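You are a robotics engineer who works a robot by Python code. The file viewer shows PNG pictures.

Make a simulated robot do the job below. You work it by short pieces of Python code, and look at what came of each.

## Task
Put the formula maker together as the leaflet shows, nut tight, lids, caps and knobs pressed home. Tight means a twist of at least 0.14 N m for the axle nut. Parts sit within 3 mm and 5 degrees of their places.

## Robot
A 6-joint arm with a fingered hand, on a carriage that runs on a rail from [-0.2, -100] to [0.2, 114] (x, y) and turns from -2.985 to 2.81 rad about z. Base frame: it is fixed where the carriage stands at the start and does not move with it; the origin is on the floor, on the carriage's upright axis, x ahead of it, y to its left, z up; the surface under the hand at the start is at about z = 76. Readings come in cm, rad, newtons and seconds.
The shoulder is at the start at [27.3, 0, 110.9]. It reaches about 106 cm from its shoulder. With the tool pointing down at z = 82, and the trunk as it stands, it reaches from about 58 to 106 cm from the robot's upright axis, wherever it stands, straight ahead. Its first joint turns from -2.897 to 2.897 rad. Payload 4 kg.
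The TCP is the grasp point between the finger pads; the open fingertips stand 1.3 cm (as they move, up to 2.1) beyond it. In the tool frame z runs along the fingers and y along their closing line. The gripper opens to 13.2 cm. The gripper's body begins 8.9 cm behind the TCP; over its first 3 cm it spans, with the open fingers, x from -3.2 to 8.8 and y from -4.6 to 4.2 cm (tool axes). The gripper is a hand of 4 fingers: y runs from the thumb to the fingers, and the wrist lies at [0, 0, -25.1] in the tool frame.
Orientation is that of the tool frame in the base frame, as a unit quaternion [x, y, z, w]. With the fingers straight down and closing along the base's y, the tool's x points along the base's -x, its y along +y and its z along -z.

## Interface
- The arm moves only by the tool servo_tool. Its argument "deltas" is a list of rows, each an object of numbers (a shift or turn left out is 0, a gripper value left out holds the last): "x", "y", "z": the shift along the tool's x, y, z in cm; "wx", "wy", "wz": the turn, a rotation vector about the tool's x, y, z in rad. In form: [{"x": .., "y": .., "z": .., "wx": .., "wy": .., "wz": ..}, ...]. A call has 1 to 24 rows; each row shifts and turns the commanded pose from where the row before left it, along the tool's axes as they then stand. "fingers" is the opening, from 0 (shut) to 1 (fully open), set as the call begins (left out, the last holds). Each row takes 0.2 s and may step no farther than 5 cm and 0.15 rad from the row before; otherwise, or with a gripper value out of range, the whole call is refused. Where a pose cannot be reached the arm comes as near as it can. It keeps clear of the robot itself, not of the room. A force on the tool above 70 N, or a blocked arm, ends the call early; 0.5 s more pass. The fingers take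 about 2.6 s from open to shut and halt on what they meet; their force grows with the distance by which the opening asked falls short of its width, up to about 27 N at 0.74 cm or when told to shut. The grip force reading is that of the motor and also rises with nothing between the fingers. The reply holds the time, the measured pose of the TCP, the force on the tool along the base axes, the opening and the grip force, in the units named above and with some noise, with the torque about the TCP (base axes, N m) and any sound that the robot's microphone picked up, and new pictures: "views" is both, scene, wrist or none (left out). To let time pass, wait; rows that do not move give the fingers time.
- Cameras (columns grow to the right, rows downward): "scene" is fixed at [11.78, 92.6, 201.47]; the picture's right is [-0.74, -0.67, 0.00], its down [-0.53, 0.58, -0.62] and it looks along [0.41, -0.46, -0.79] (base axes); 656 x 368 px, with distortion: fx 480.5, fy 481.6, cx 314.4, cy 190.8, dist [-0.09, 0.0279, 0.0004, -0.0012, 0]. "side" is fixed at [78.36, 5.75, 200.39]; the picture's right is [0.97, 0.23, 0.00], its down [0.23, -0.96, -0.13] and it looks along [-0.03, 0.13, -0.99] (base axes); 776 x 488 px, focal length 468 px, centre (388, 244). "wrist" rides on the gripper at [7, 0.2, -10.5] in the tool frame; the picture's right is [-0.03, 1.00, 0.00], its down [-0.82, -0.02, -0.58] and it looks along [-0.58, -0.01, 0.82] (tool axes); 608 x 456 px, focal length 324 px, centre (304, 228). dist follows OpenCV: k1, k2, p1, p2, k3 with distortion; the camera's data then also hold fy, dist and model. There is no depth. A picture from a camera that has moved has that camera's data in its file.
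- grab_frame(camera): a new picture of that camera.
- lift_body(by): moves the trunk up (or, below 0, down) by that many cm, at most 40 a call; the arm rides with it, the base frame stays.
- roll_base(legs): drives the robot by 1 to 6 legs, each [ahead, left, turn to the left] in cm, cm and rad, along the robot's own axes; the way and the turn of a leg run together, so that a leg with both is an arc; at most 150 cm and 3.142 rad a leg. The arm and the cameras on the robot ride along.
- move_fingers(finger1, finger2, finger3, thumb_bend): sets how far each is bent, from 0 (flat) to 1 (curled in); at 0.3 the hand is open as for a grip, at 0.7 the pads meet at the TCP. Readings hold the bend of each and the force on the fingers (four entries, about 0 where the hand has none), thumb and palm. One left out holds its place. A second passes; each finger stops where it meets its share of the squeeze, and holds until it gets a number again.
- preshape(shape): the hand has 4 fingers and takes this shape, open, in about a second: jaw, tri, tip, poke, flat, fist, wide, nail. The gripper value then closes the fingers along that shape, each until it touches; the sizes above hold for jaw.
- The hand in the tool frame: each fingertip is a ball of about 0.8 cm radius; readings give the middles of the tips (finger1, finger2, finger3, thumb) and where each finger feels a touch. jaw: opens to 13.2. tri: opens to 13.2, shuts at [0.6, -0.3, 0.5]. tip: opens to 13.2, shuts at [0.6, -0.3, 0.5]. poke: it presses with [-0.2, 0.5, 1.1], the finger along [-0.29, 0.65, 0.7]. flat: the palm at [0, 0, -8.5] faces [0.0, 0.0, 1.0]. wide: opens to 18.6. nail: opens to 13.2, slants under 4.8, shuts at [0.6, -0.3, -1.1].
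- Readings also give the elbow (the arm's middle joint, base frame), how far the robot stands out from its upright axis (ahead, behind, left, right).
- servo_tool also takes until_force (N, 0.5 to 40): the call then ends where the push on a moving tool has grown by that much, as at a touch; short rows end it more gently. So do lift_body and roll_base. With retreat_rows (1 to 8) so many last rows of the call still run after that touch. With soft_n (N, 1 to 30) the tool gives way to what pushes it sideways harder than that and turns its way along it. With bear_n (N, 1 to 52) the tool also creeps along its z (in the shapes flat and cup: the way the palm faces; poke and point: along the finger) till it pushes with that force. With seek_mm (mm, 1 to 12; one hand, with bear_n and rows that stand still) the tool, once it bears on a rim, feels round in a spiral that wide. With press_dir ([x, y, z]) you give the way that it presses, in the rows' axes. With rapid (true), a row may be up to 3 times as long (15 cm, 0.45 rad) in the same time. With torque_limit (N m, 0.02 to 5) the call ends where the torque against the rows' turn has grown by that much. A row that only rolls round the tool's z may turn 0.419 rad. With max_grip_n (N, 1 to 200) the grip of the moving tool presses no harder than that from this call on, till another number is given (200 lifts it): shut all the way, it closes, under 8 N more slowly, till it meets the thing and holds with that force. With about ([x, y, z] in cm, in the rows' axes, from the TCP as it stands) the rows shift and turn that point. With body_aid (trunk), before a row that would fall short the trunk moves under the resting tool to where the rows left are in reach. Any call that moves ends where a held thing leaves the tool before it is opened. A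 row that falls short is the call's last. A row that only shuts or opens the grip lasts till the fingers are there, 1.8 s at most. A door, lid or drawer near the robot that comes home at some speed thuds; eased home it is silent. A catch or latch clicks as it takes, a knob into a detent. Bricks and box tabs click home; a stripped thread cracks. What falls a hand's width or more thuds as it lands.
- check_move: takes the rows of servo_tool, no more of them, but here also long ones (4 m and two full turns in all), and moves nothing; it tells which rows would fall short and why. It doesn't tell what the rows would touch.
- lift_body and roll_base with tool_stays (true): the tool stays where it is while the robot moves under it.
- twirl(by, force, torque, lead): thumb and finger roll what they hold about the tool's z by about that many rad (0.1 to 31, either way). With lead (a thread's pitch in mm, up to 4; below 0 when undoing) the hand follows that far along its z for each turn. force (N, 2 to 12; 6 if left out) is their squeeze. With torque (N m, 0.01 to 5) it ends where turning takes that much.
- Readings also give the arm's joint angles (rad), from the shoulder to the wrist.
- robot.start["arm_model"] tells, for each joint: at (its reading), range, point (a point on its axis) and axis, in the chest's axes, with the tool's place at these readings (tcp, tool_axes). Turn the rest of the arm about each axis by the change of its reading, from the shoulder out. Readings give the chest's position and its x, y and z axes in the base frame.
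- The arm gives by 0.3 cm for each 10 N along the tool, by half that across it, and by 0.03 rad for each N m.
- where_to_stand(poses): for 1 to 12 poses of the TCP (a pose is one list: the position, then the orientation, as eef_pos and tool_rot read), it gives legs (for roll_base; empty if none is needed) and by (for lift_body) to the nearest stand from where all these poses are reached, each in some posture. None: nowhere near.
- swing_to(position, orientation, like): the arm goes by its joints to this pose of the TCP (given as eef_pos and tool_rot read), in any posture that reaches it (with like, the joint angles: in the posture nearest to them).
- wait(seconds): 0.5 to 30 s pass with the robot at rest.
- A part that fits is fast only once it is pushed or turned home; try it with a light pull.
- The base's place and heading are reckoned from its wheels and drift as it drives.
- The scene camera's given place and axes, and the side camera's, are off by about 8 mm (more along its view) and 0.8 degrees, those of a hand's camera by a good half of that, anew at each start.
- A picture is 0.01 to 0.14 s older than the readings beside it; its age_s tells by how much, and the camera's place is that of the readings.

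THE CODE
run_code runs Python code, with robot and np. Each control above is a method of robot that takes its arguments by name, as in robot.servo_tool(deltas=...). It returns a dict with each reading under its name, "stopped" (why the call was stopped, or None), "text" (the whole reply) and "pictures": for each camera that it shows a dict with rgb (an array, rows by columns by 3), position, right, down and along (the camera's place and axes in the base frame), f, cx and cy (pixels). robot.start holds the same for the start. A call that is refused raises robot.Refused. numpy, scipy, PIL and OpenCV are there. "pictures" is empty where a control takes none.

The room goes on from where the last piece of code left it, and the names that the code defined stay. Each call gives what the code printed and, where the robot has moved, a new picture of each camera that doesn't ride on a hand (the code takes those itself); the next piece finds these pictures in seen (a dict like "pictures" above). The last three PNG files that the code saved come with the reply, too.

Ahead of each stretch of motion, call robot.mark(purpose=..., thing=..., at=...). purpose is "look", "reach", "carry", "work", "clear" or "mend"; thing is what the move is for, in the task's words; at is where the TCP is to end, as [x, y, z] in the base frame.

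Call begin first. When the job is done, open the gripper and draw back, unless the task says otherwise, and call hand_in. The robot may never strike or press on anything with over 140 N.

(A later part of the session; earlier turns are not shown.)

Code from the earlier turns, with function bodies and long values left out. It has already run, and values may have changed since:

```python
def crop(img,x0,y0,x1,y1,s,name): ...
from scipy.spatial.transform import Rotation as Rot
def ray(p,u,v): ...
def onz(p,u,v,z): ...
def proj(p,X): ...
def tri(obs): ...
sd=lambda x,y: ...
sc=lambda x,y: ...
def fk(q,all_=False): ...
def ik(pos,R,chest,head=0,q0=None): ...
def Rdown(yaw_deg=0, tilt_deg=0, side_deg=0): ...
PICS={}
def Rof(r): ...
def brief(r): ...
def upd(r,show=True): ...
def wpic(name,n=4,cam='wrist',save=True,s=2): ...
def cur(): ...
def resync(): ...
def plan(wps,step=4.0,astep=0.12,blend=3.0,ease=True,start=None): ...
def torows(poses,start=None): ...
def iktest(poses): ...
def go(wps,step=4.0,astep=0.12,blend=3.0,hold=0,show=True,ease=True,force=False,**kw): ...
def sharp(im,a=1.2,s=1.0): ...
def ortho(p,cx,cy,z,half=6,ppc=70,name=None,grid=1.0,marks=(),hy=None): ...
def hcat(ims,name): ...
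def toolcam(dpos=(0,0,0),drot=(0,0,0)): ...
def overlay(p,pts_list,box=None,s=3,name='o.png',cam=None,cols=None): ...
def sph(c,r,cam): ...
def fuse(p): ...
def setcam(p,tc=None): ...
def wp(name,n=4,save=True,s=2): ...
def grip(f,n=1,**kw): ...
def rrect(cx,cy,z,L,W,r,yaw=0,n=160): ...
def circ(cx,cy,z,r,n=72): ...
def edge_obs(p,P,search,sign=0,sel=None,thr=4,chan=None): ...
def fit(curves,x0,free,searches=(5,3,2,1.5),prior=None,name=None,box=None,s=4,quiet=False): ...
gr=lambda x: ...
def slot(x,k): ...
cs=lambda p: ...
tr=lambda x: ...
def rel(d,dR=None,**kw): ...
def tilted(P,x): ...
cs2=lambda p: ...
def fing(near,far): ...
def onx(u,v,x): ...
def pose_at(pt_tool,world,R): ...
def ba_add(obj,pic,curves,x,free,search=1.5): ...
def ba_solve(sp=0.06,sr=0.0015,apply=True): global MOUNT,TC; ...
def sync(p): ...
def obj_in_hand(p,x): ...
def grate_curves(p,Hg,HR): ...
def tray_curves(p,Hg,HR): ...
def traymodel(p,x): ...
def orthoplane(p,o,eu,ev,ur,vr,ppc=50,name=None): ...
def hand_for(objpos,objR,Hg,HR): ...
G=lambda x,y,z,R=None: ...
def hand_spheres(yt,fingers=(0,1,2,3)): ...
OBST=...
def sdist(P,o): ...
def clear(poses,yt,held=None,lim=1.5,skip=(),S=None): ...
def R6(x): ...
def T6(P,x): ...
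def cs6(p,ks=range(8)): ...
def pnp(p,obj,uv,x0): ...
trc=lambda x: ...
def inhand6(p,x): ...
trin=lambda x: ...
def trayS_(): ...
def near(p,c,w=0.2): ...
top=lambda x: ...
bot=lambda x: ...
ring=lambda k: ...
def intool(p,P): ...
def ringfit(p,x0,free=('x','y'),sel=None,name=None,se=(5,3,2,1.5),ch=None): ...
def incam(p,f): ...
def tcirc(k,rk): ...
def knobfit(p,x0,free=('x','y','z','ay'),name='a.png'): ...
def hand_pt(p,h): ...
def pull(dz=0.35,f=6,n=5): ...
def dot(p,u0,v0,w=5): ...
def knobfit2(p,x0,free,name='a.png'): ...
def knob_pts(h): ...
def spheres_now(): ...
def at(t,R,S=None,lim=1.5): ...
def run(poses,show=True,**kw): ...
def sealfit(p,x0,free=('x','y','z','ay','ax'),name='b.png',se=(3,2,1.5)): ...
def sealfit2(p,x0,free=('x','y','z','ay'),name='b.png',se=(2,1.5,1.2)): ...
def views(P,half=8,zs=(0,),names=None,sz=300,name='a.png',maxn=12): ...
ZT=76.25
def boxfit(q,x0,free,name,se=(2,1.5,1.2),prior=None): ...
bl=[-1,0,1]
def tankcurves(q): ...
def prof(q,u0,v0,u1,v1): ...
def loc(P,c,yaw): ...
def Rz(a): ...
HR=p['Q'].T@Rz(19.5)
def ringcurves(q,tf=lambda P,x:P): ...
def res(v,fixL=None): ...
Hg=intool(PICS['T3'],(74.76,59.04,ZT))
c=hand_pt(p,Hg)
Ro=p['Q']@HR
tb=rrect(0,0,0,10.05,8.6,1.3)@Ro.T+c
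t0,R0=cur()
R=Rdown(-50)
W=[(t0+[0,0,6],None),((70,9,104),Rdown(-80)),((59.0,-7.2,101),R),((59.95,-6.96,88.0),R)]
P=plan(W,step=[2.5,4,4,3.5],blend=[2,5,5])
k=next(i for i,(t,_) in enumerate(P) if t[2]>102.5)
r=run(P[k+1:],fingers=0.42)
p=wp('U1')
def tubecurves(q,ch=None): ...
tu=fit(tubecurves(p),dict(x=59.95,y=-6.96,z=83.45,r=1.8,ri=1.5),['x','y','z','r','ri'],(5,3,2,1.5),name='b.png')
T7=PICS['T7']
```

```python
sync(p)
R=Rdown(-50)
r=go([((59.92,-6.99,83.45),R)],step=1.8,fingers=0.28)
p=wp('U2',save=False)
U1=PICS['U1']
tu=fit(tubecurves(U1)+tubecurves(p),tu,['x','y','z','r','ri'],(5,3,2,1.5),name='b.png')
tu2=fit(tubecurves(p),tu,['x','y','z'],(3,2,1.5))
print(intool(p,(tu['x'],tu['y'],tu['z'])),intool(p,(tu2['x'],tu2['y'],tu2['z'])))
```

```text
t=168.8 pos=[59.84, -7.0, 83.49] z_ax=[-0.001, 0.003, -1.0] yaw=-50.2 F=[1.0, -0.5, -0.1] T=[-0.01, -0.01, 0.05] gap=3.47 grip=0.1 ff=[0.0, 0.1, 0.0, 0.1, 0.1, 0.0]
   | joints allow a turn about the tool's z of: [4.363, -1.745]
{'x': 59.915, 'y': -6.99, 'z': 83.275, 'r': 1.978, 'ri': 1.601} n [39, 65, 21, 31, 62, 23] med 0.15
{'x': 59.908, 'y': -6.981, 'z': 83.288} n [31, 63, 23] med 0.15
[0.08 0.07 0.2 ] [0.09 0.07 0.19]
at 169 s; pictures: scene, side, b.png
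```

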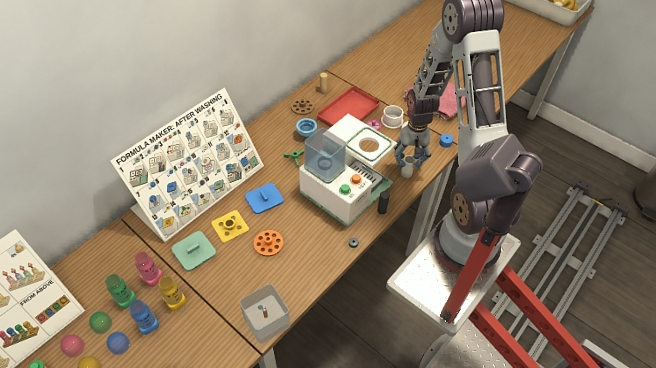

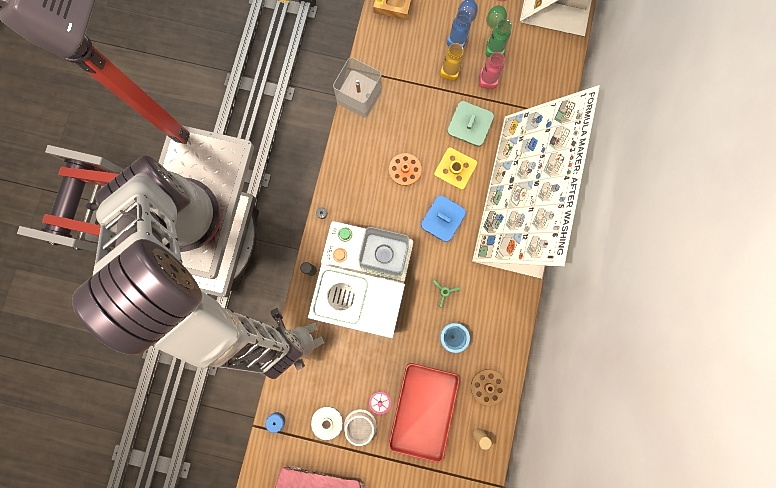

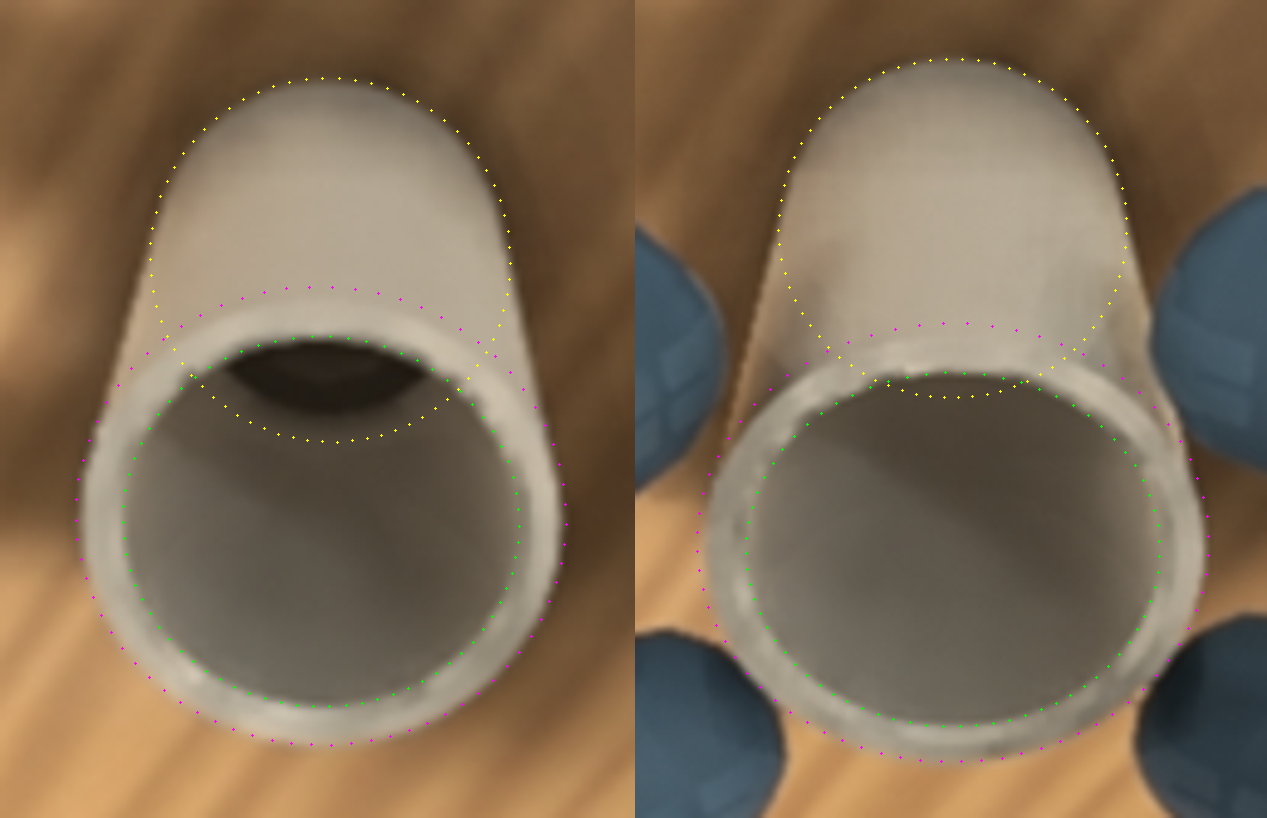

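```python
r=robot.servo_tool(deltas=[dict(x=0.06,y=0.05,z=0.24)]+[{}]*5,fingers=0.0,max_grip_n=6); upd(r); resync()
print(r['fingertips'],r['touch'],r['bend'])
p=wp('U3')
tu3=fit(tubecurves(p),tu,['x','y','z'],(3,2,1.5))
print(intool(p,(tu3['x'],tu3['y'],tu3['z'])))
```

```text
t=170.4 pos=[59.79, -7.0, 83.25] z_ax=[-0.001, 0.003, -1.0] yaw=-50.2 F=[0.2, -0.7, 0.2] T=[-0.02, -0.01, 0.0] gap=1.72 grip=4.0 ff=[3.5, 3.4, 3.5, 0.0, 3.1, 0.0]
   | mean force: [-0.26, 0.04, 0.06] | touch: [[1.38, 1.29, 0.57], [-1.41, 1.21, 0.6], [-1.4, -1.13, 0.47], [1.39, -1.1, 0.57]] | joints allow a turn about the tool's z of: [4.363, -1.745]
[[1.81, 1.71, 0.49], [-1.82, 1.74, 0.47], [-1.78, -1.47, 0.45], [1.87, -1.54, 0.43]] [[1.38, 1.29, 0.57], [-1.41, 1.21, 0.6], [-1.4, -1.13, 0.47], [1.39, -1.1, 0.57]] [0.64, 0.65, 0.66, 0.65]
{'x': 59.988, 'y': -6.987, 'z': 83.353} n [14, 63, 14] med 0.22
[-0.04  0.13 -0.07]
at 170 s; pictures: scene, side, U3.png
```

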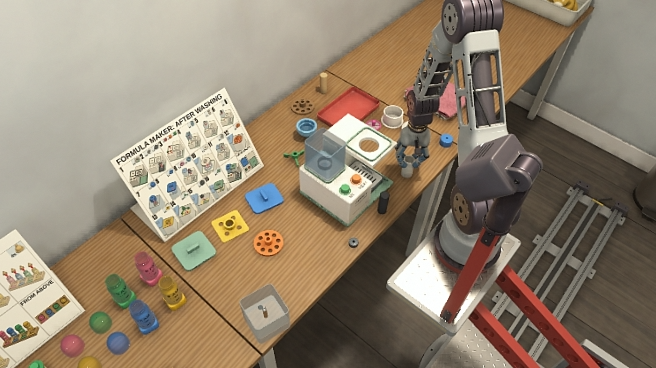

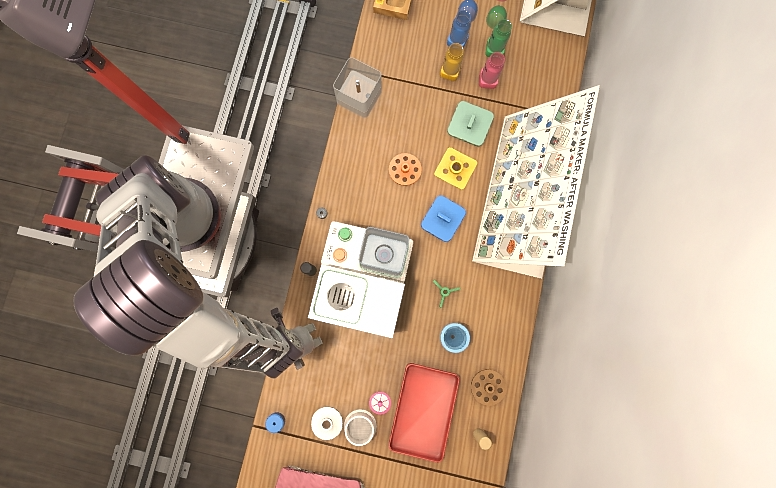

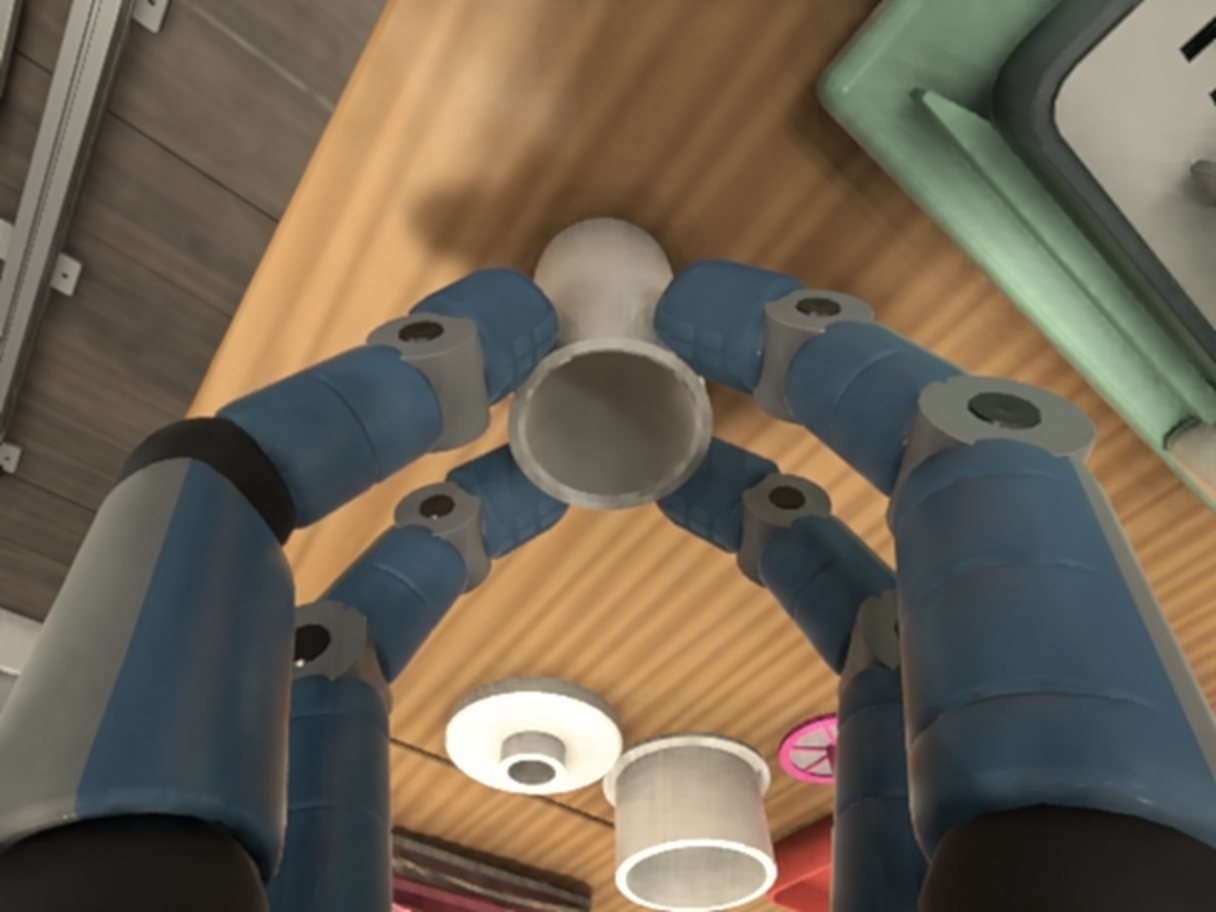

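```python
rg=fit([dict(p=T7,f=lambda x:circ(x['x'],x['y'],x['z0'],x['ri']),sign=-1,sel=near(T7,-1,0.1)),
        dict(p=T7,f=lambda x:circ(x['x'],x['y'],x['z1'],x['ro']),sign=1,sel=near(T7,-1,-0.2))],dict(x=75.2,y=18.0,z0=90.25,z1=91.65,ri=2.0,ro=2.35),['x','y','ri','ro'],(3,2,1.5),name='b.png')
sl=fit([dict(p=T7,f=lambda x:circ(x['x'],x['y'],89.87,x['r']),chan=[1,-1,0],sign=-1,thr=1)],dict(x=75.2,y=18.0,r=1.39),['x','y','r'],(3,2,1.5))
a=[onz(T7,u,v,100.0) for u,v in[(102.1,160.5),(492.3,160.5),(304.5,120.2),(304.5,342.9)]]; print(np.round(a,2),(a[0][0]+a[1][0])/2,(a[2][1]+a[3][1])/2)
OBST.pop('tube',None)
sync(p); t0,R0=cur()
R=Rdown(-90)
held=np.array([[0,0.1,z,1.95] for z in(1.5,3.5,5.2)])
W=[(t0+[-0.6,-0.8,8],None),((59.5,-7.5,104),Rdown(-55)),((68,6,109.5),Rdown(-78)),((75.1,18.0,109.5),R),((75.1,18.0,102),R)]
P=plan(W,step=[3,4,4,3.5,2.5],blend=[3,5,4,1.5]); clear(P,1.7,held=held,lim=3)
```

```text
{'x': 75.284, 'y': 17.957, 'ri': 2.002, 'ro': 2.319} n [34, 29] med 0.04
{'x': 75.325, 'y': 17.984, 'r': 1.377} n [48] med 0.16
[[ 70.21  21.4  100.  ]
 [ 80.43  21.07 100.  ]
 [ 75.52  22.28 100.  ]
 [ 75.27  13.46 100.  ]] 75.31988616638606 17.866954171149473
clearance 18 rows {'table': (0.59, 0, [0.0, 0.1, 5.2]), 'head': (1.62, 2, [1.8, 4.8, -4.5]), 'seat': (2.82, 2, [1.8, 4.8, -4.5]), 'tank': (-5.05, 17, [0.0, 0.1, 5.2])}
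at 170 s; pictures: b.png
```

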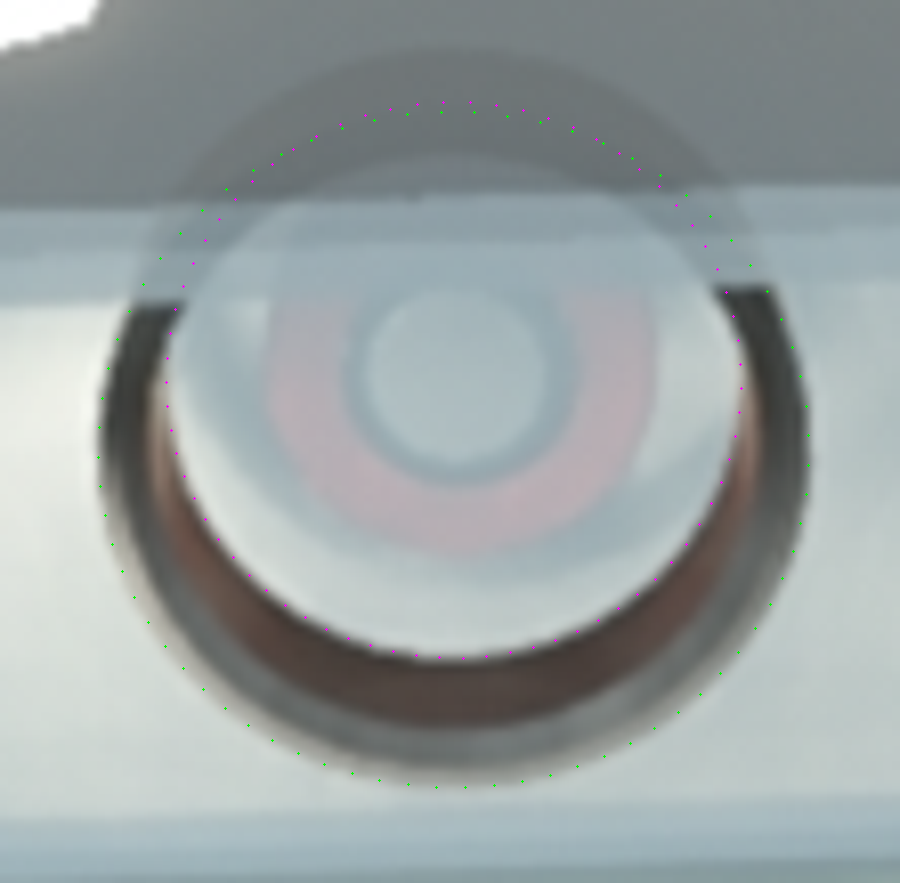

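```python
robot.mark(purpose='carry',thing='filter tube',at=[75.15,18.0,98.5])
r=go(W,step=[3,4,4,3.5,2.5],blend=[3,5,4,1.5])
print(r['fingertips'],r['touch'])
p=wp('U4')
```

```text
t=174.4 pos=[74.75, 18.16, 101.86] z_ax=[0.004, -0.001, -1.0] yaw=-89.7 F=[-0.3, 0.3, -0.4] T=[-0.01, 0.03, -0.01] gap=1.7 grip=5.8 ff=[5.5, 4.8, 5.0, 0.1, 4.5, 0.1]
   | touch: [[1.39, 1.12, 0.5], [-1.5, 1.22, 0.4], [-1.37, -1.07, 0.51], [1.47, -0.99, 0.51]] | joints allow a turn about the tool's z of: [2.967, -2.967]
[[1.8, 1.58, 0.54], [-1.86, 1.54, 0.42], [-1.78, -1.47, 0.45], [1.87, -1.54, 0.43]] [[1.39, 1.12, 0.5], [-1.5, 1.22, 0.4], [-1.37, -1.07, 0.51], [1.47, -0.99, 0.51]]
at 174 s; pictures: scene, side, U4.png
```

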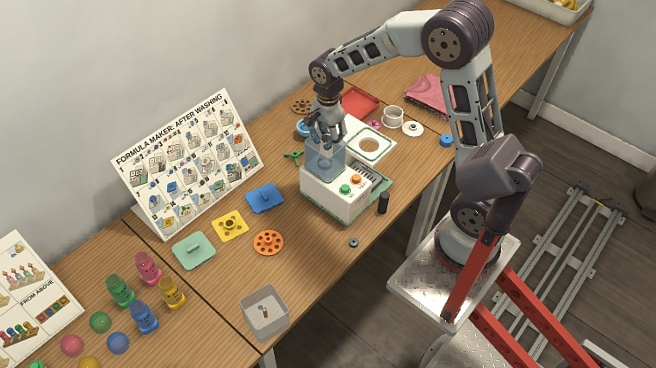

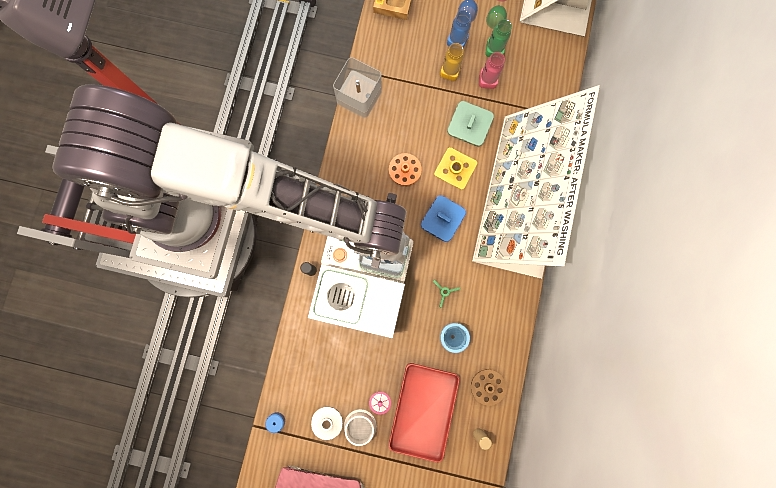

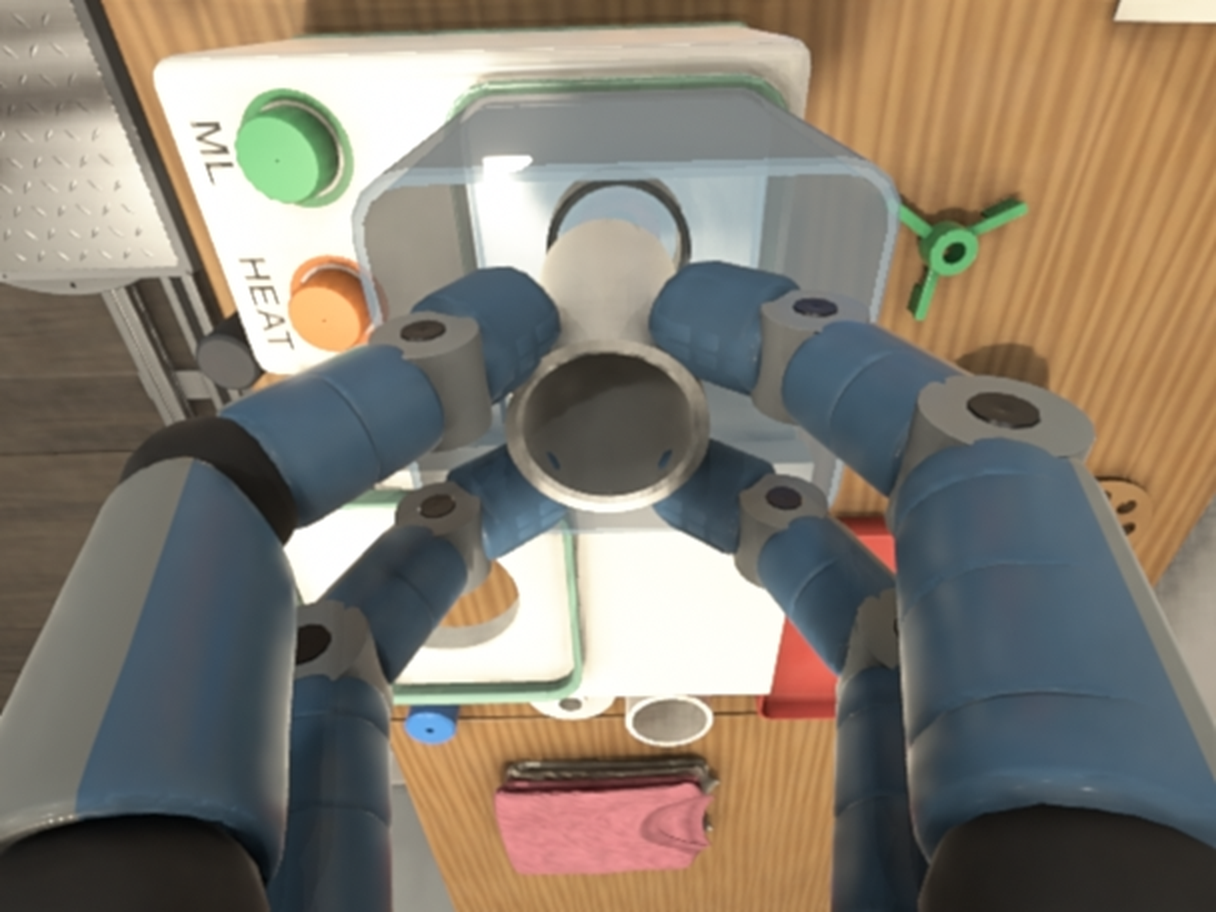

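```python
def tubehand(q,x0,name='b.png',free=('x','y','z','xb','yb')):
    f1=incam(q,lambda x:circ(x['x'],x['y'],x['z'],1.6)); f2=incam(q,lambda x:circ(x['xb'],x['yb'],x['z']+7.05,x['r']))
    return fit([dict(p=q,f=f1,sign=1),dict(p=q,f=f2,chan=bl,sign=1,sel=near(q,1,0.15),thr=3)],x0,list(free),(4,3,2,1.5),name=name)
th=tubehand(p,dict(x=-0.04,y=0.05,z=-0.07,xb=-0.04,yb=0.1,r=1.95))
rg2=fit([dict(p=p,f=lambda x:circ(x['x'],x['y'],91.45,2.0),sign=-1,sel=near(p,1,0.2))],dict(x=75.25,y=18.0),['x','y'],(4,3,2,1.5),name='a.png')
print(hand_pt(p,(th['xb'],th['yb'],th['z']+7.05)),hand_pt(p,(th['x'],th['y'],th['z'])))
```

```text
{'x': -0.079, 'y': 0.098, 'z': -0.057, 'xb': -0.067, 'yb': 0.109} n [70, 31] med 0.13
{'x': 75.23, 'y': 17.985} n [32] med 0.04
[74.86 18.   94.83] [ 74.83  18.   101.88]
at 174 s; pictures: b.png, a.png
```

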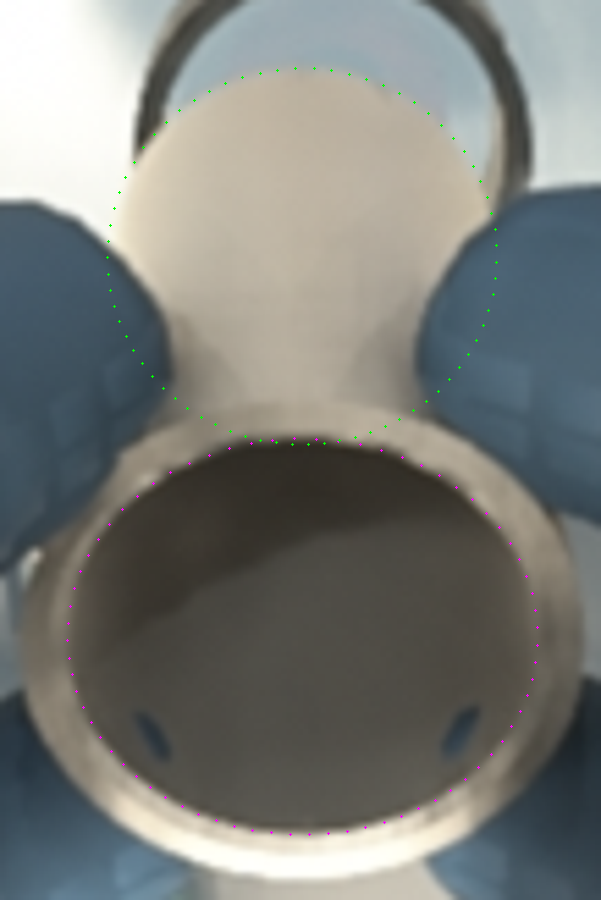

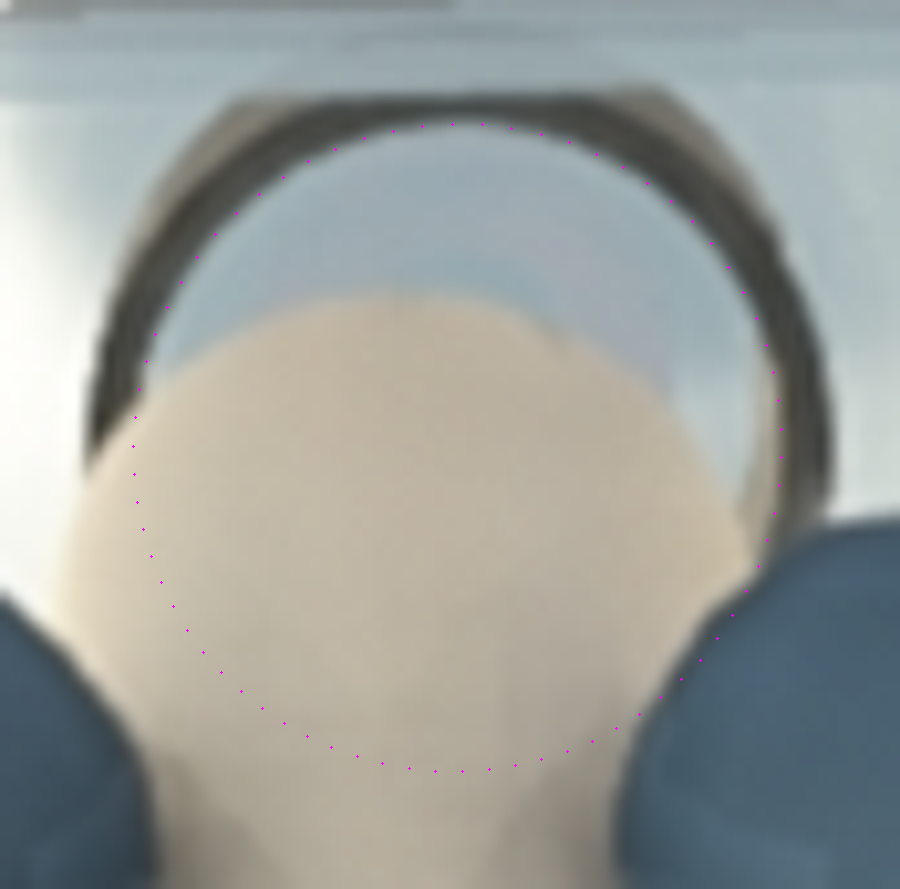

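```python
r=robot.servo_tool(deltas=[dict(y=0.25,z=0.9),dict(y=0.12,z=1.1),dict(z=0.55)]); upd(r); resync()
p=wp('U5')
th=tubehand(p,th)
rg2=fit([dict(p=p,f=lambda x:circ(x['x'],x['y'],91.45,2.0),sign=-1,sel=near(p,1,0.2),thr=1.5)],dict(x=75.25,y=18.0),['x','y'],(2,1.5),name=None)
print(hand_pt(p,(th['xb'],th['yb'],th['z']+7.05)),hand_pt(p,(th['x'],th['y'],th['z'])))
overlay(p,[circ(75.23,17.99,91.45,2.0),circ(75.23,17.99,91.7,2.32)],(250,75,360,175),9,'a.png')
```

```text
t=175.5 pos=[75.21, 18.29, 99.38] z_ax=[0.003, 0.0, -1.0] yaw=-89.7 F=[0.1, -0.4, -0.4] T=[-0.04, 0.0, 0.01] gap=1.7 grip=5.6 ff=[5.5, 4.8, 5.0, 0.0, 4.5, 0.0]
   | touch: [[1.41, 1.13, 0.57], [-1.53, 1.29, 0.57], [-1.28, -1.05, 0.49], [1.53, -0.98, 0.53]] | joints allow a turn about the tool's z of: [2.967, -2.967]
{'x': -0.069, 'y': 0.1, 'z': -0.07, 'xb': -0.091, 'yb': 0.123} n [69, 26] med 0.14
{'x': 75.262, 'y': 18.024} n [31] med 0.18
[75.32 18.11 92.46] [75.27 18.14 99.51]
at 175 s; pictures: scene, side, U5.png, b.png, a.png
```

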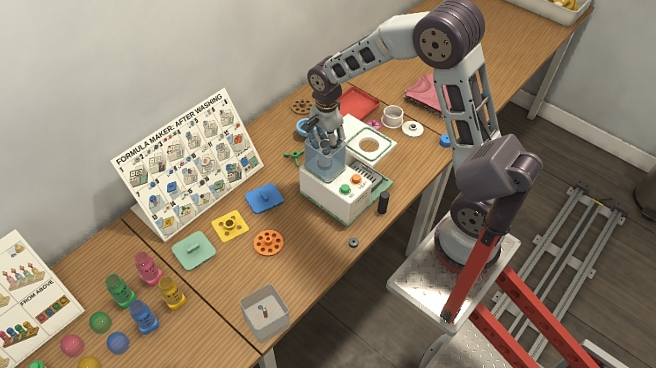

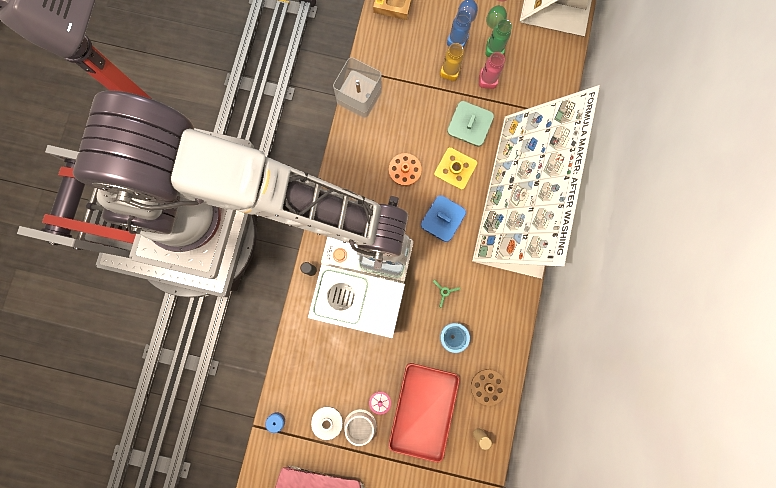

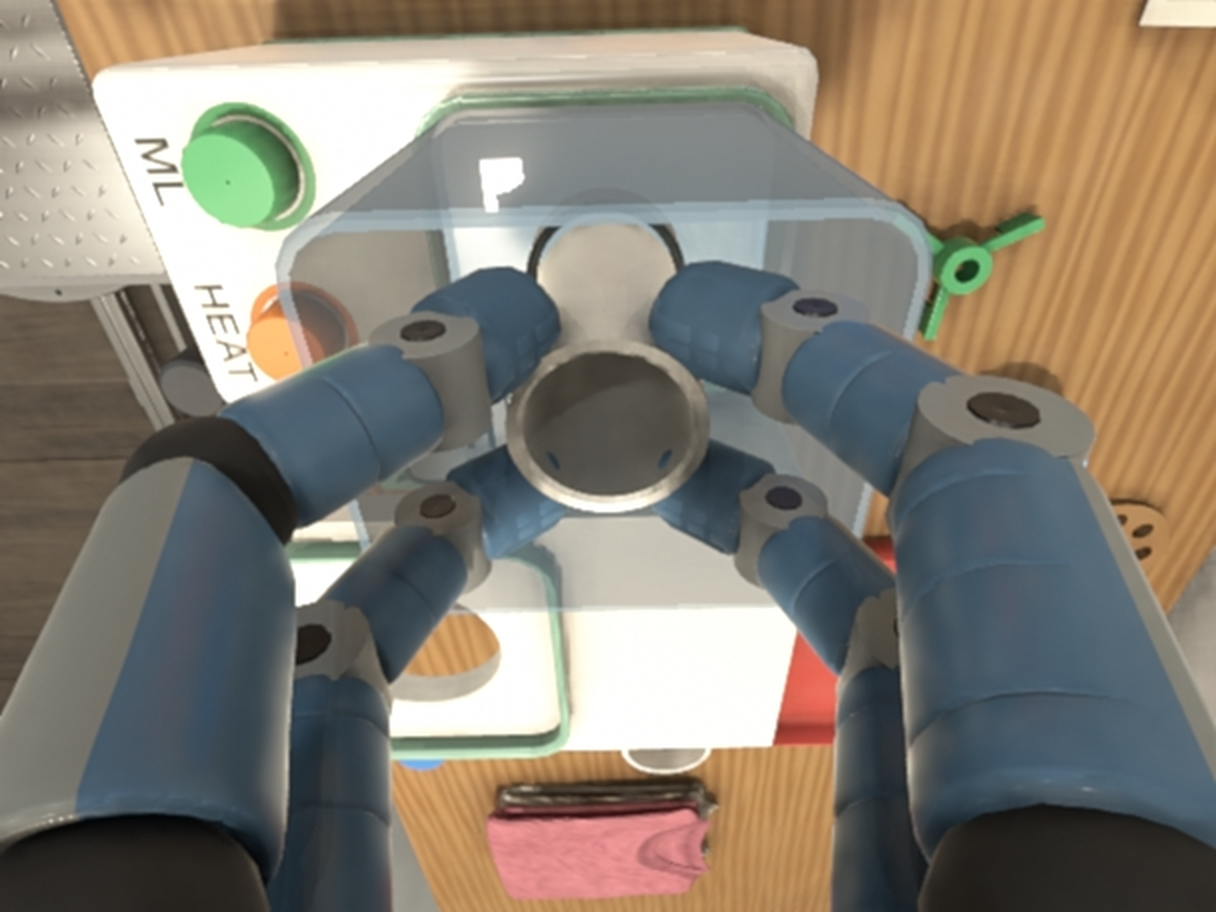

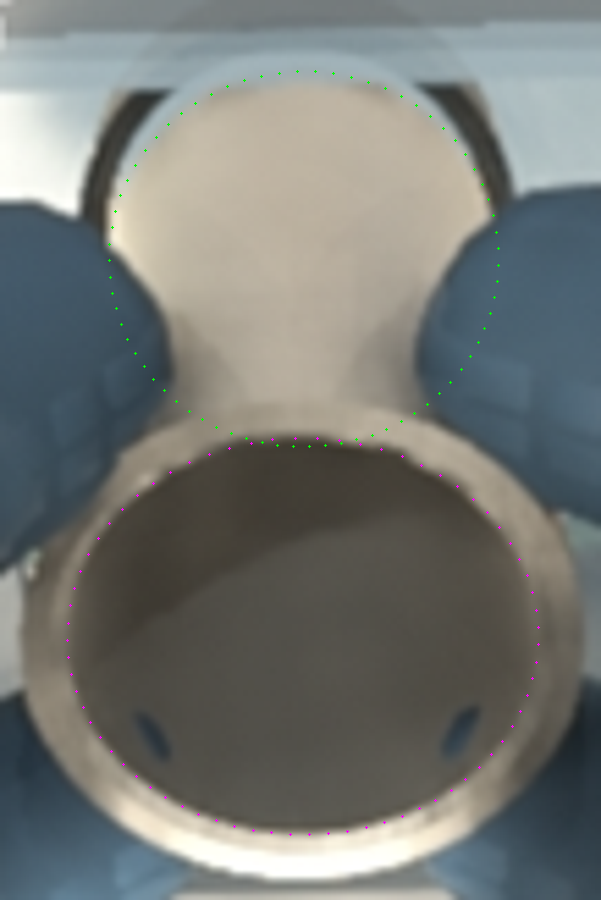

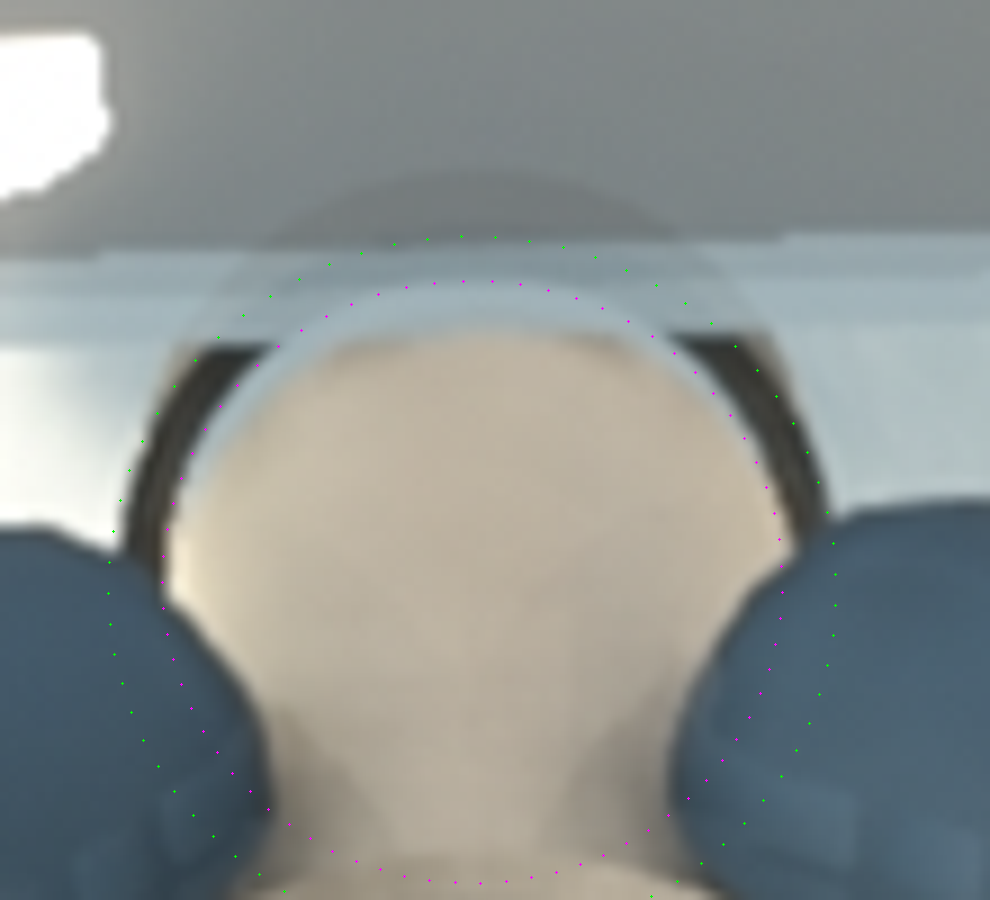

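```python
def onxt(q,u,v,x):
    o,d=ray(q,u,v); o=q['Q'].T@(o-q['T']); d=q['Q'].T@d; return o+d*(x-o[0])/d[0]
# near thumb / far thumb-side pins for x offset
for xo in (0.7,0.8,0.9):
    print(xo,[np.round(onxt(p,u/2,v/2,x+xo),2).tolist() for u,v,x in[(422,330,1.82),(436,506,-1.82),(815,307,1.82),(783,497,-1.82),(1003,411,1.82),(310,642,-1.82)]])
print([np.round(onxt(p,u/2,v/2,2.6),2).tolist() for u,v in[(372,345),(872,322),(1095,440)]])
print([np.round(onxt(p,u/2,v/2,1.82),2).tolist() for u,v in[(372,350),(300,380),(225,412),(880,345),(950,378)]])
```

```text
0.7 [[2.52, -2.66, -1.12], [-1.12, -3.16, -0.91], [2.52, 3.43, -0.7], [-1.12, 3.33, -0.91], [2.52, 4.76, -3.9], [-1.12, -4.38, -4.02]]
0.8 [[2.62, -2.59, -1.35], [-1.02, -3.12, -1.03], [2.62, 3.35, -0.93], [-1.02, 3.29, -1.03], [2.62, 4.65, -4.05], [-1.02, -4.32, -4.11]]
0.9 [[2.72, -2.51, -1.58], [-0.92, -3.07, -1.15], [2.72, 3.27, -1.17], [-0.92, 3.25, -1.15], [2.72, 4.54, -4.21], [-0.92, -4.26, -4.19]]
[[2.6, -3.21, -1.77], [2.6, 4.03, -1.5], [2.6, 5.32, -4.65]]
[[1.82, -3.84, -0.29], [1.82, -4.68, -1.3], [1.82, -5.42, -2.23], [1.82, 4.59, -0.67], [1.82, 5.22, -1.83]]
at 175 s; pictures: none, as the robot has not moved
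```

```python
r=robot.servo_tool(deltas=[dict(x=-0.09,y=-0.07,z=0.25)]+[dict(z=0.28)]*4,until_force=2.5); upd(r); resync()
p=wp('U6',save=False)
th=tubehand(p,th,name=None)
print(hand_pt(p,(th['xb'],th['yb'],th['z']+7.05)),hand_pt(p,(th['x'],th['y'],th['z'])))
crop(p['rgb'],150,60,460,300,4,'a.png')
```

```text
t=176.8 pos=[75.18, 18.11, 97.98] z_ax=[0.003, 0.0, -1.0] yaw=-89.7 F=[0.2, 0.3, -0.2] T=[-0.03, 0.03, 0.02] gap=1.65 grip=5.8 ff=[5.3, 5.5, 5.3, 0.0, 5.7, 0.1]
   | touch: [[1.41, 1.17, 0.44], [-1.54, 1.16, 0.52], [-1.48, -1.11, 0.49], [1.48, -1.05, 0.52]] | joints allow a turn about the tool's z of: [2.967, -2.967]
{'x': -0.084, 'y': 0.111, 'z': -0.049, 'xb': -0.14, 'yb': 0.099} n [65, 13] med 0.14
[75.29 17.84 91.01] [75.29 17.9  98.06]
at 177 s; pictures: scene, side, a.png
```

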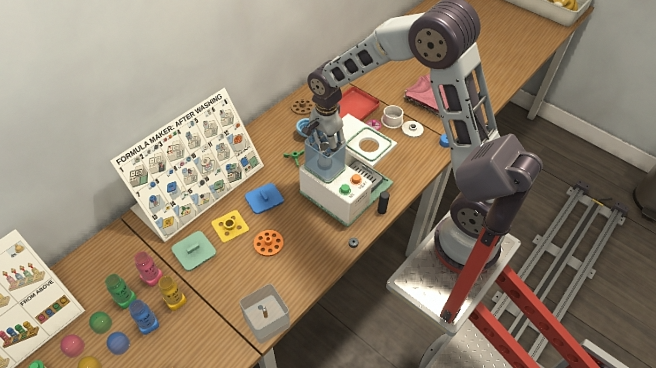

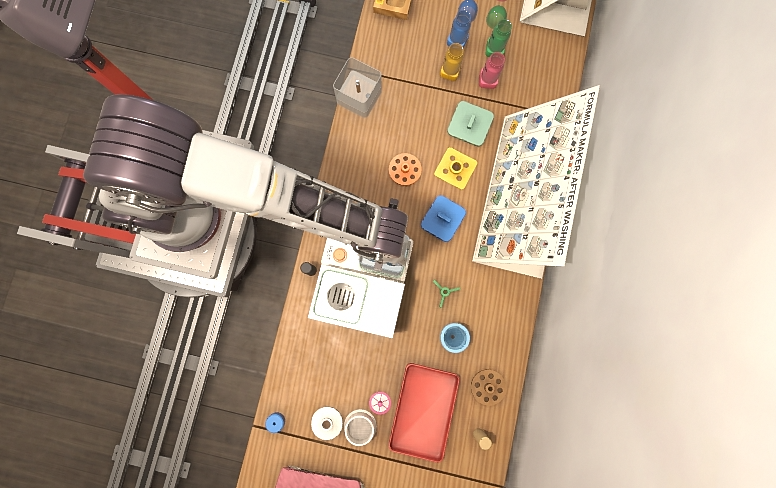

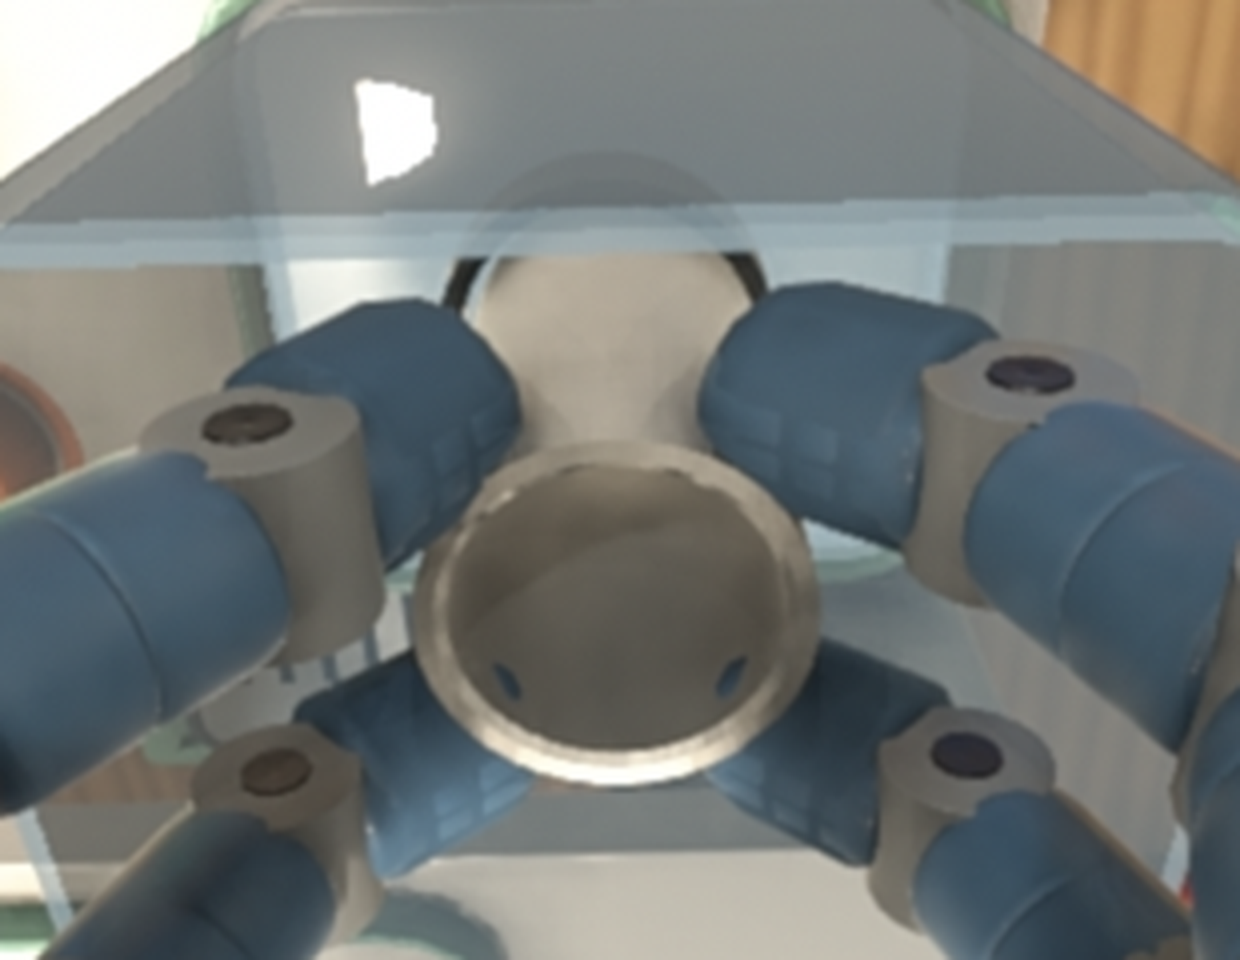

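```python
robot.mark(purpose='clear',thing='filter tube',at=[75.2,18.1,103])
r=robot.servo_tool(deltas=[{},dict(z=-0.1),dict(z=-0.15),{}],fingers=0.195); upd(r); resync()
p=wp('U7',save=False)
x=fit([dict(p=p,f=lambda x:circ(x['x'],x['y'],x['z'],1.6),sign=1)],dict(x=75.25,y=18.0,z=97.4),['x','y','z'],(6,4,2,1.5),name='b.png')
crop(p['rgb'],150,60,460,300,4,'a.png')
```

```text
t=178.9 pos=[75.22, 18.14, 98.41] z_ax=[0.003, 0.0, -1.0] yaw=-89.5 F=[-1.1, -0.6, 1.6] T=[0.02, -0.05, 0.07] gap=2.48 grip=0.0 ff=[2.6, 3.0, 4.6, 0.1, 0.0, 0.1]
   | touch: [[1.79, 4.8, -1.7], [-1.88, 4.83, -1.69], [-1.84, -4.66, -1.83], -] | joints allow a turn about the tool's z of: [2.967, -2.967]
{'x': 75.409, 'y': 18.075, 'z': 97.819} n [59] med 0.16
at 179 s; pictures: scene, side, b.png, a.png
```

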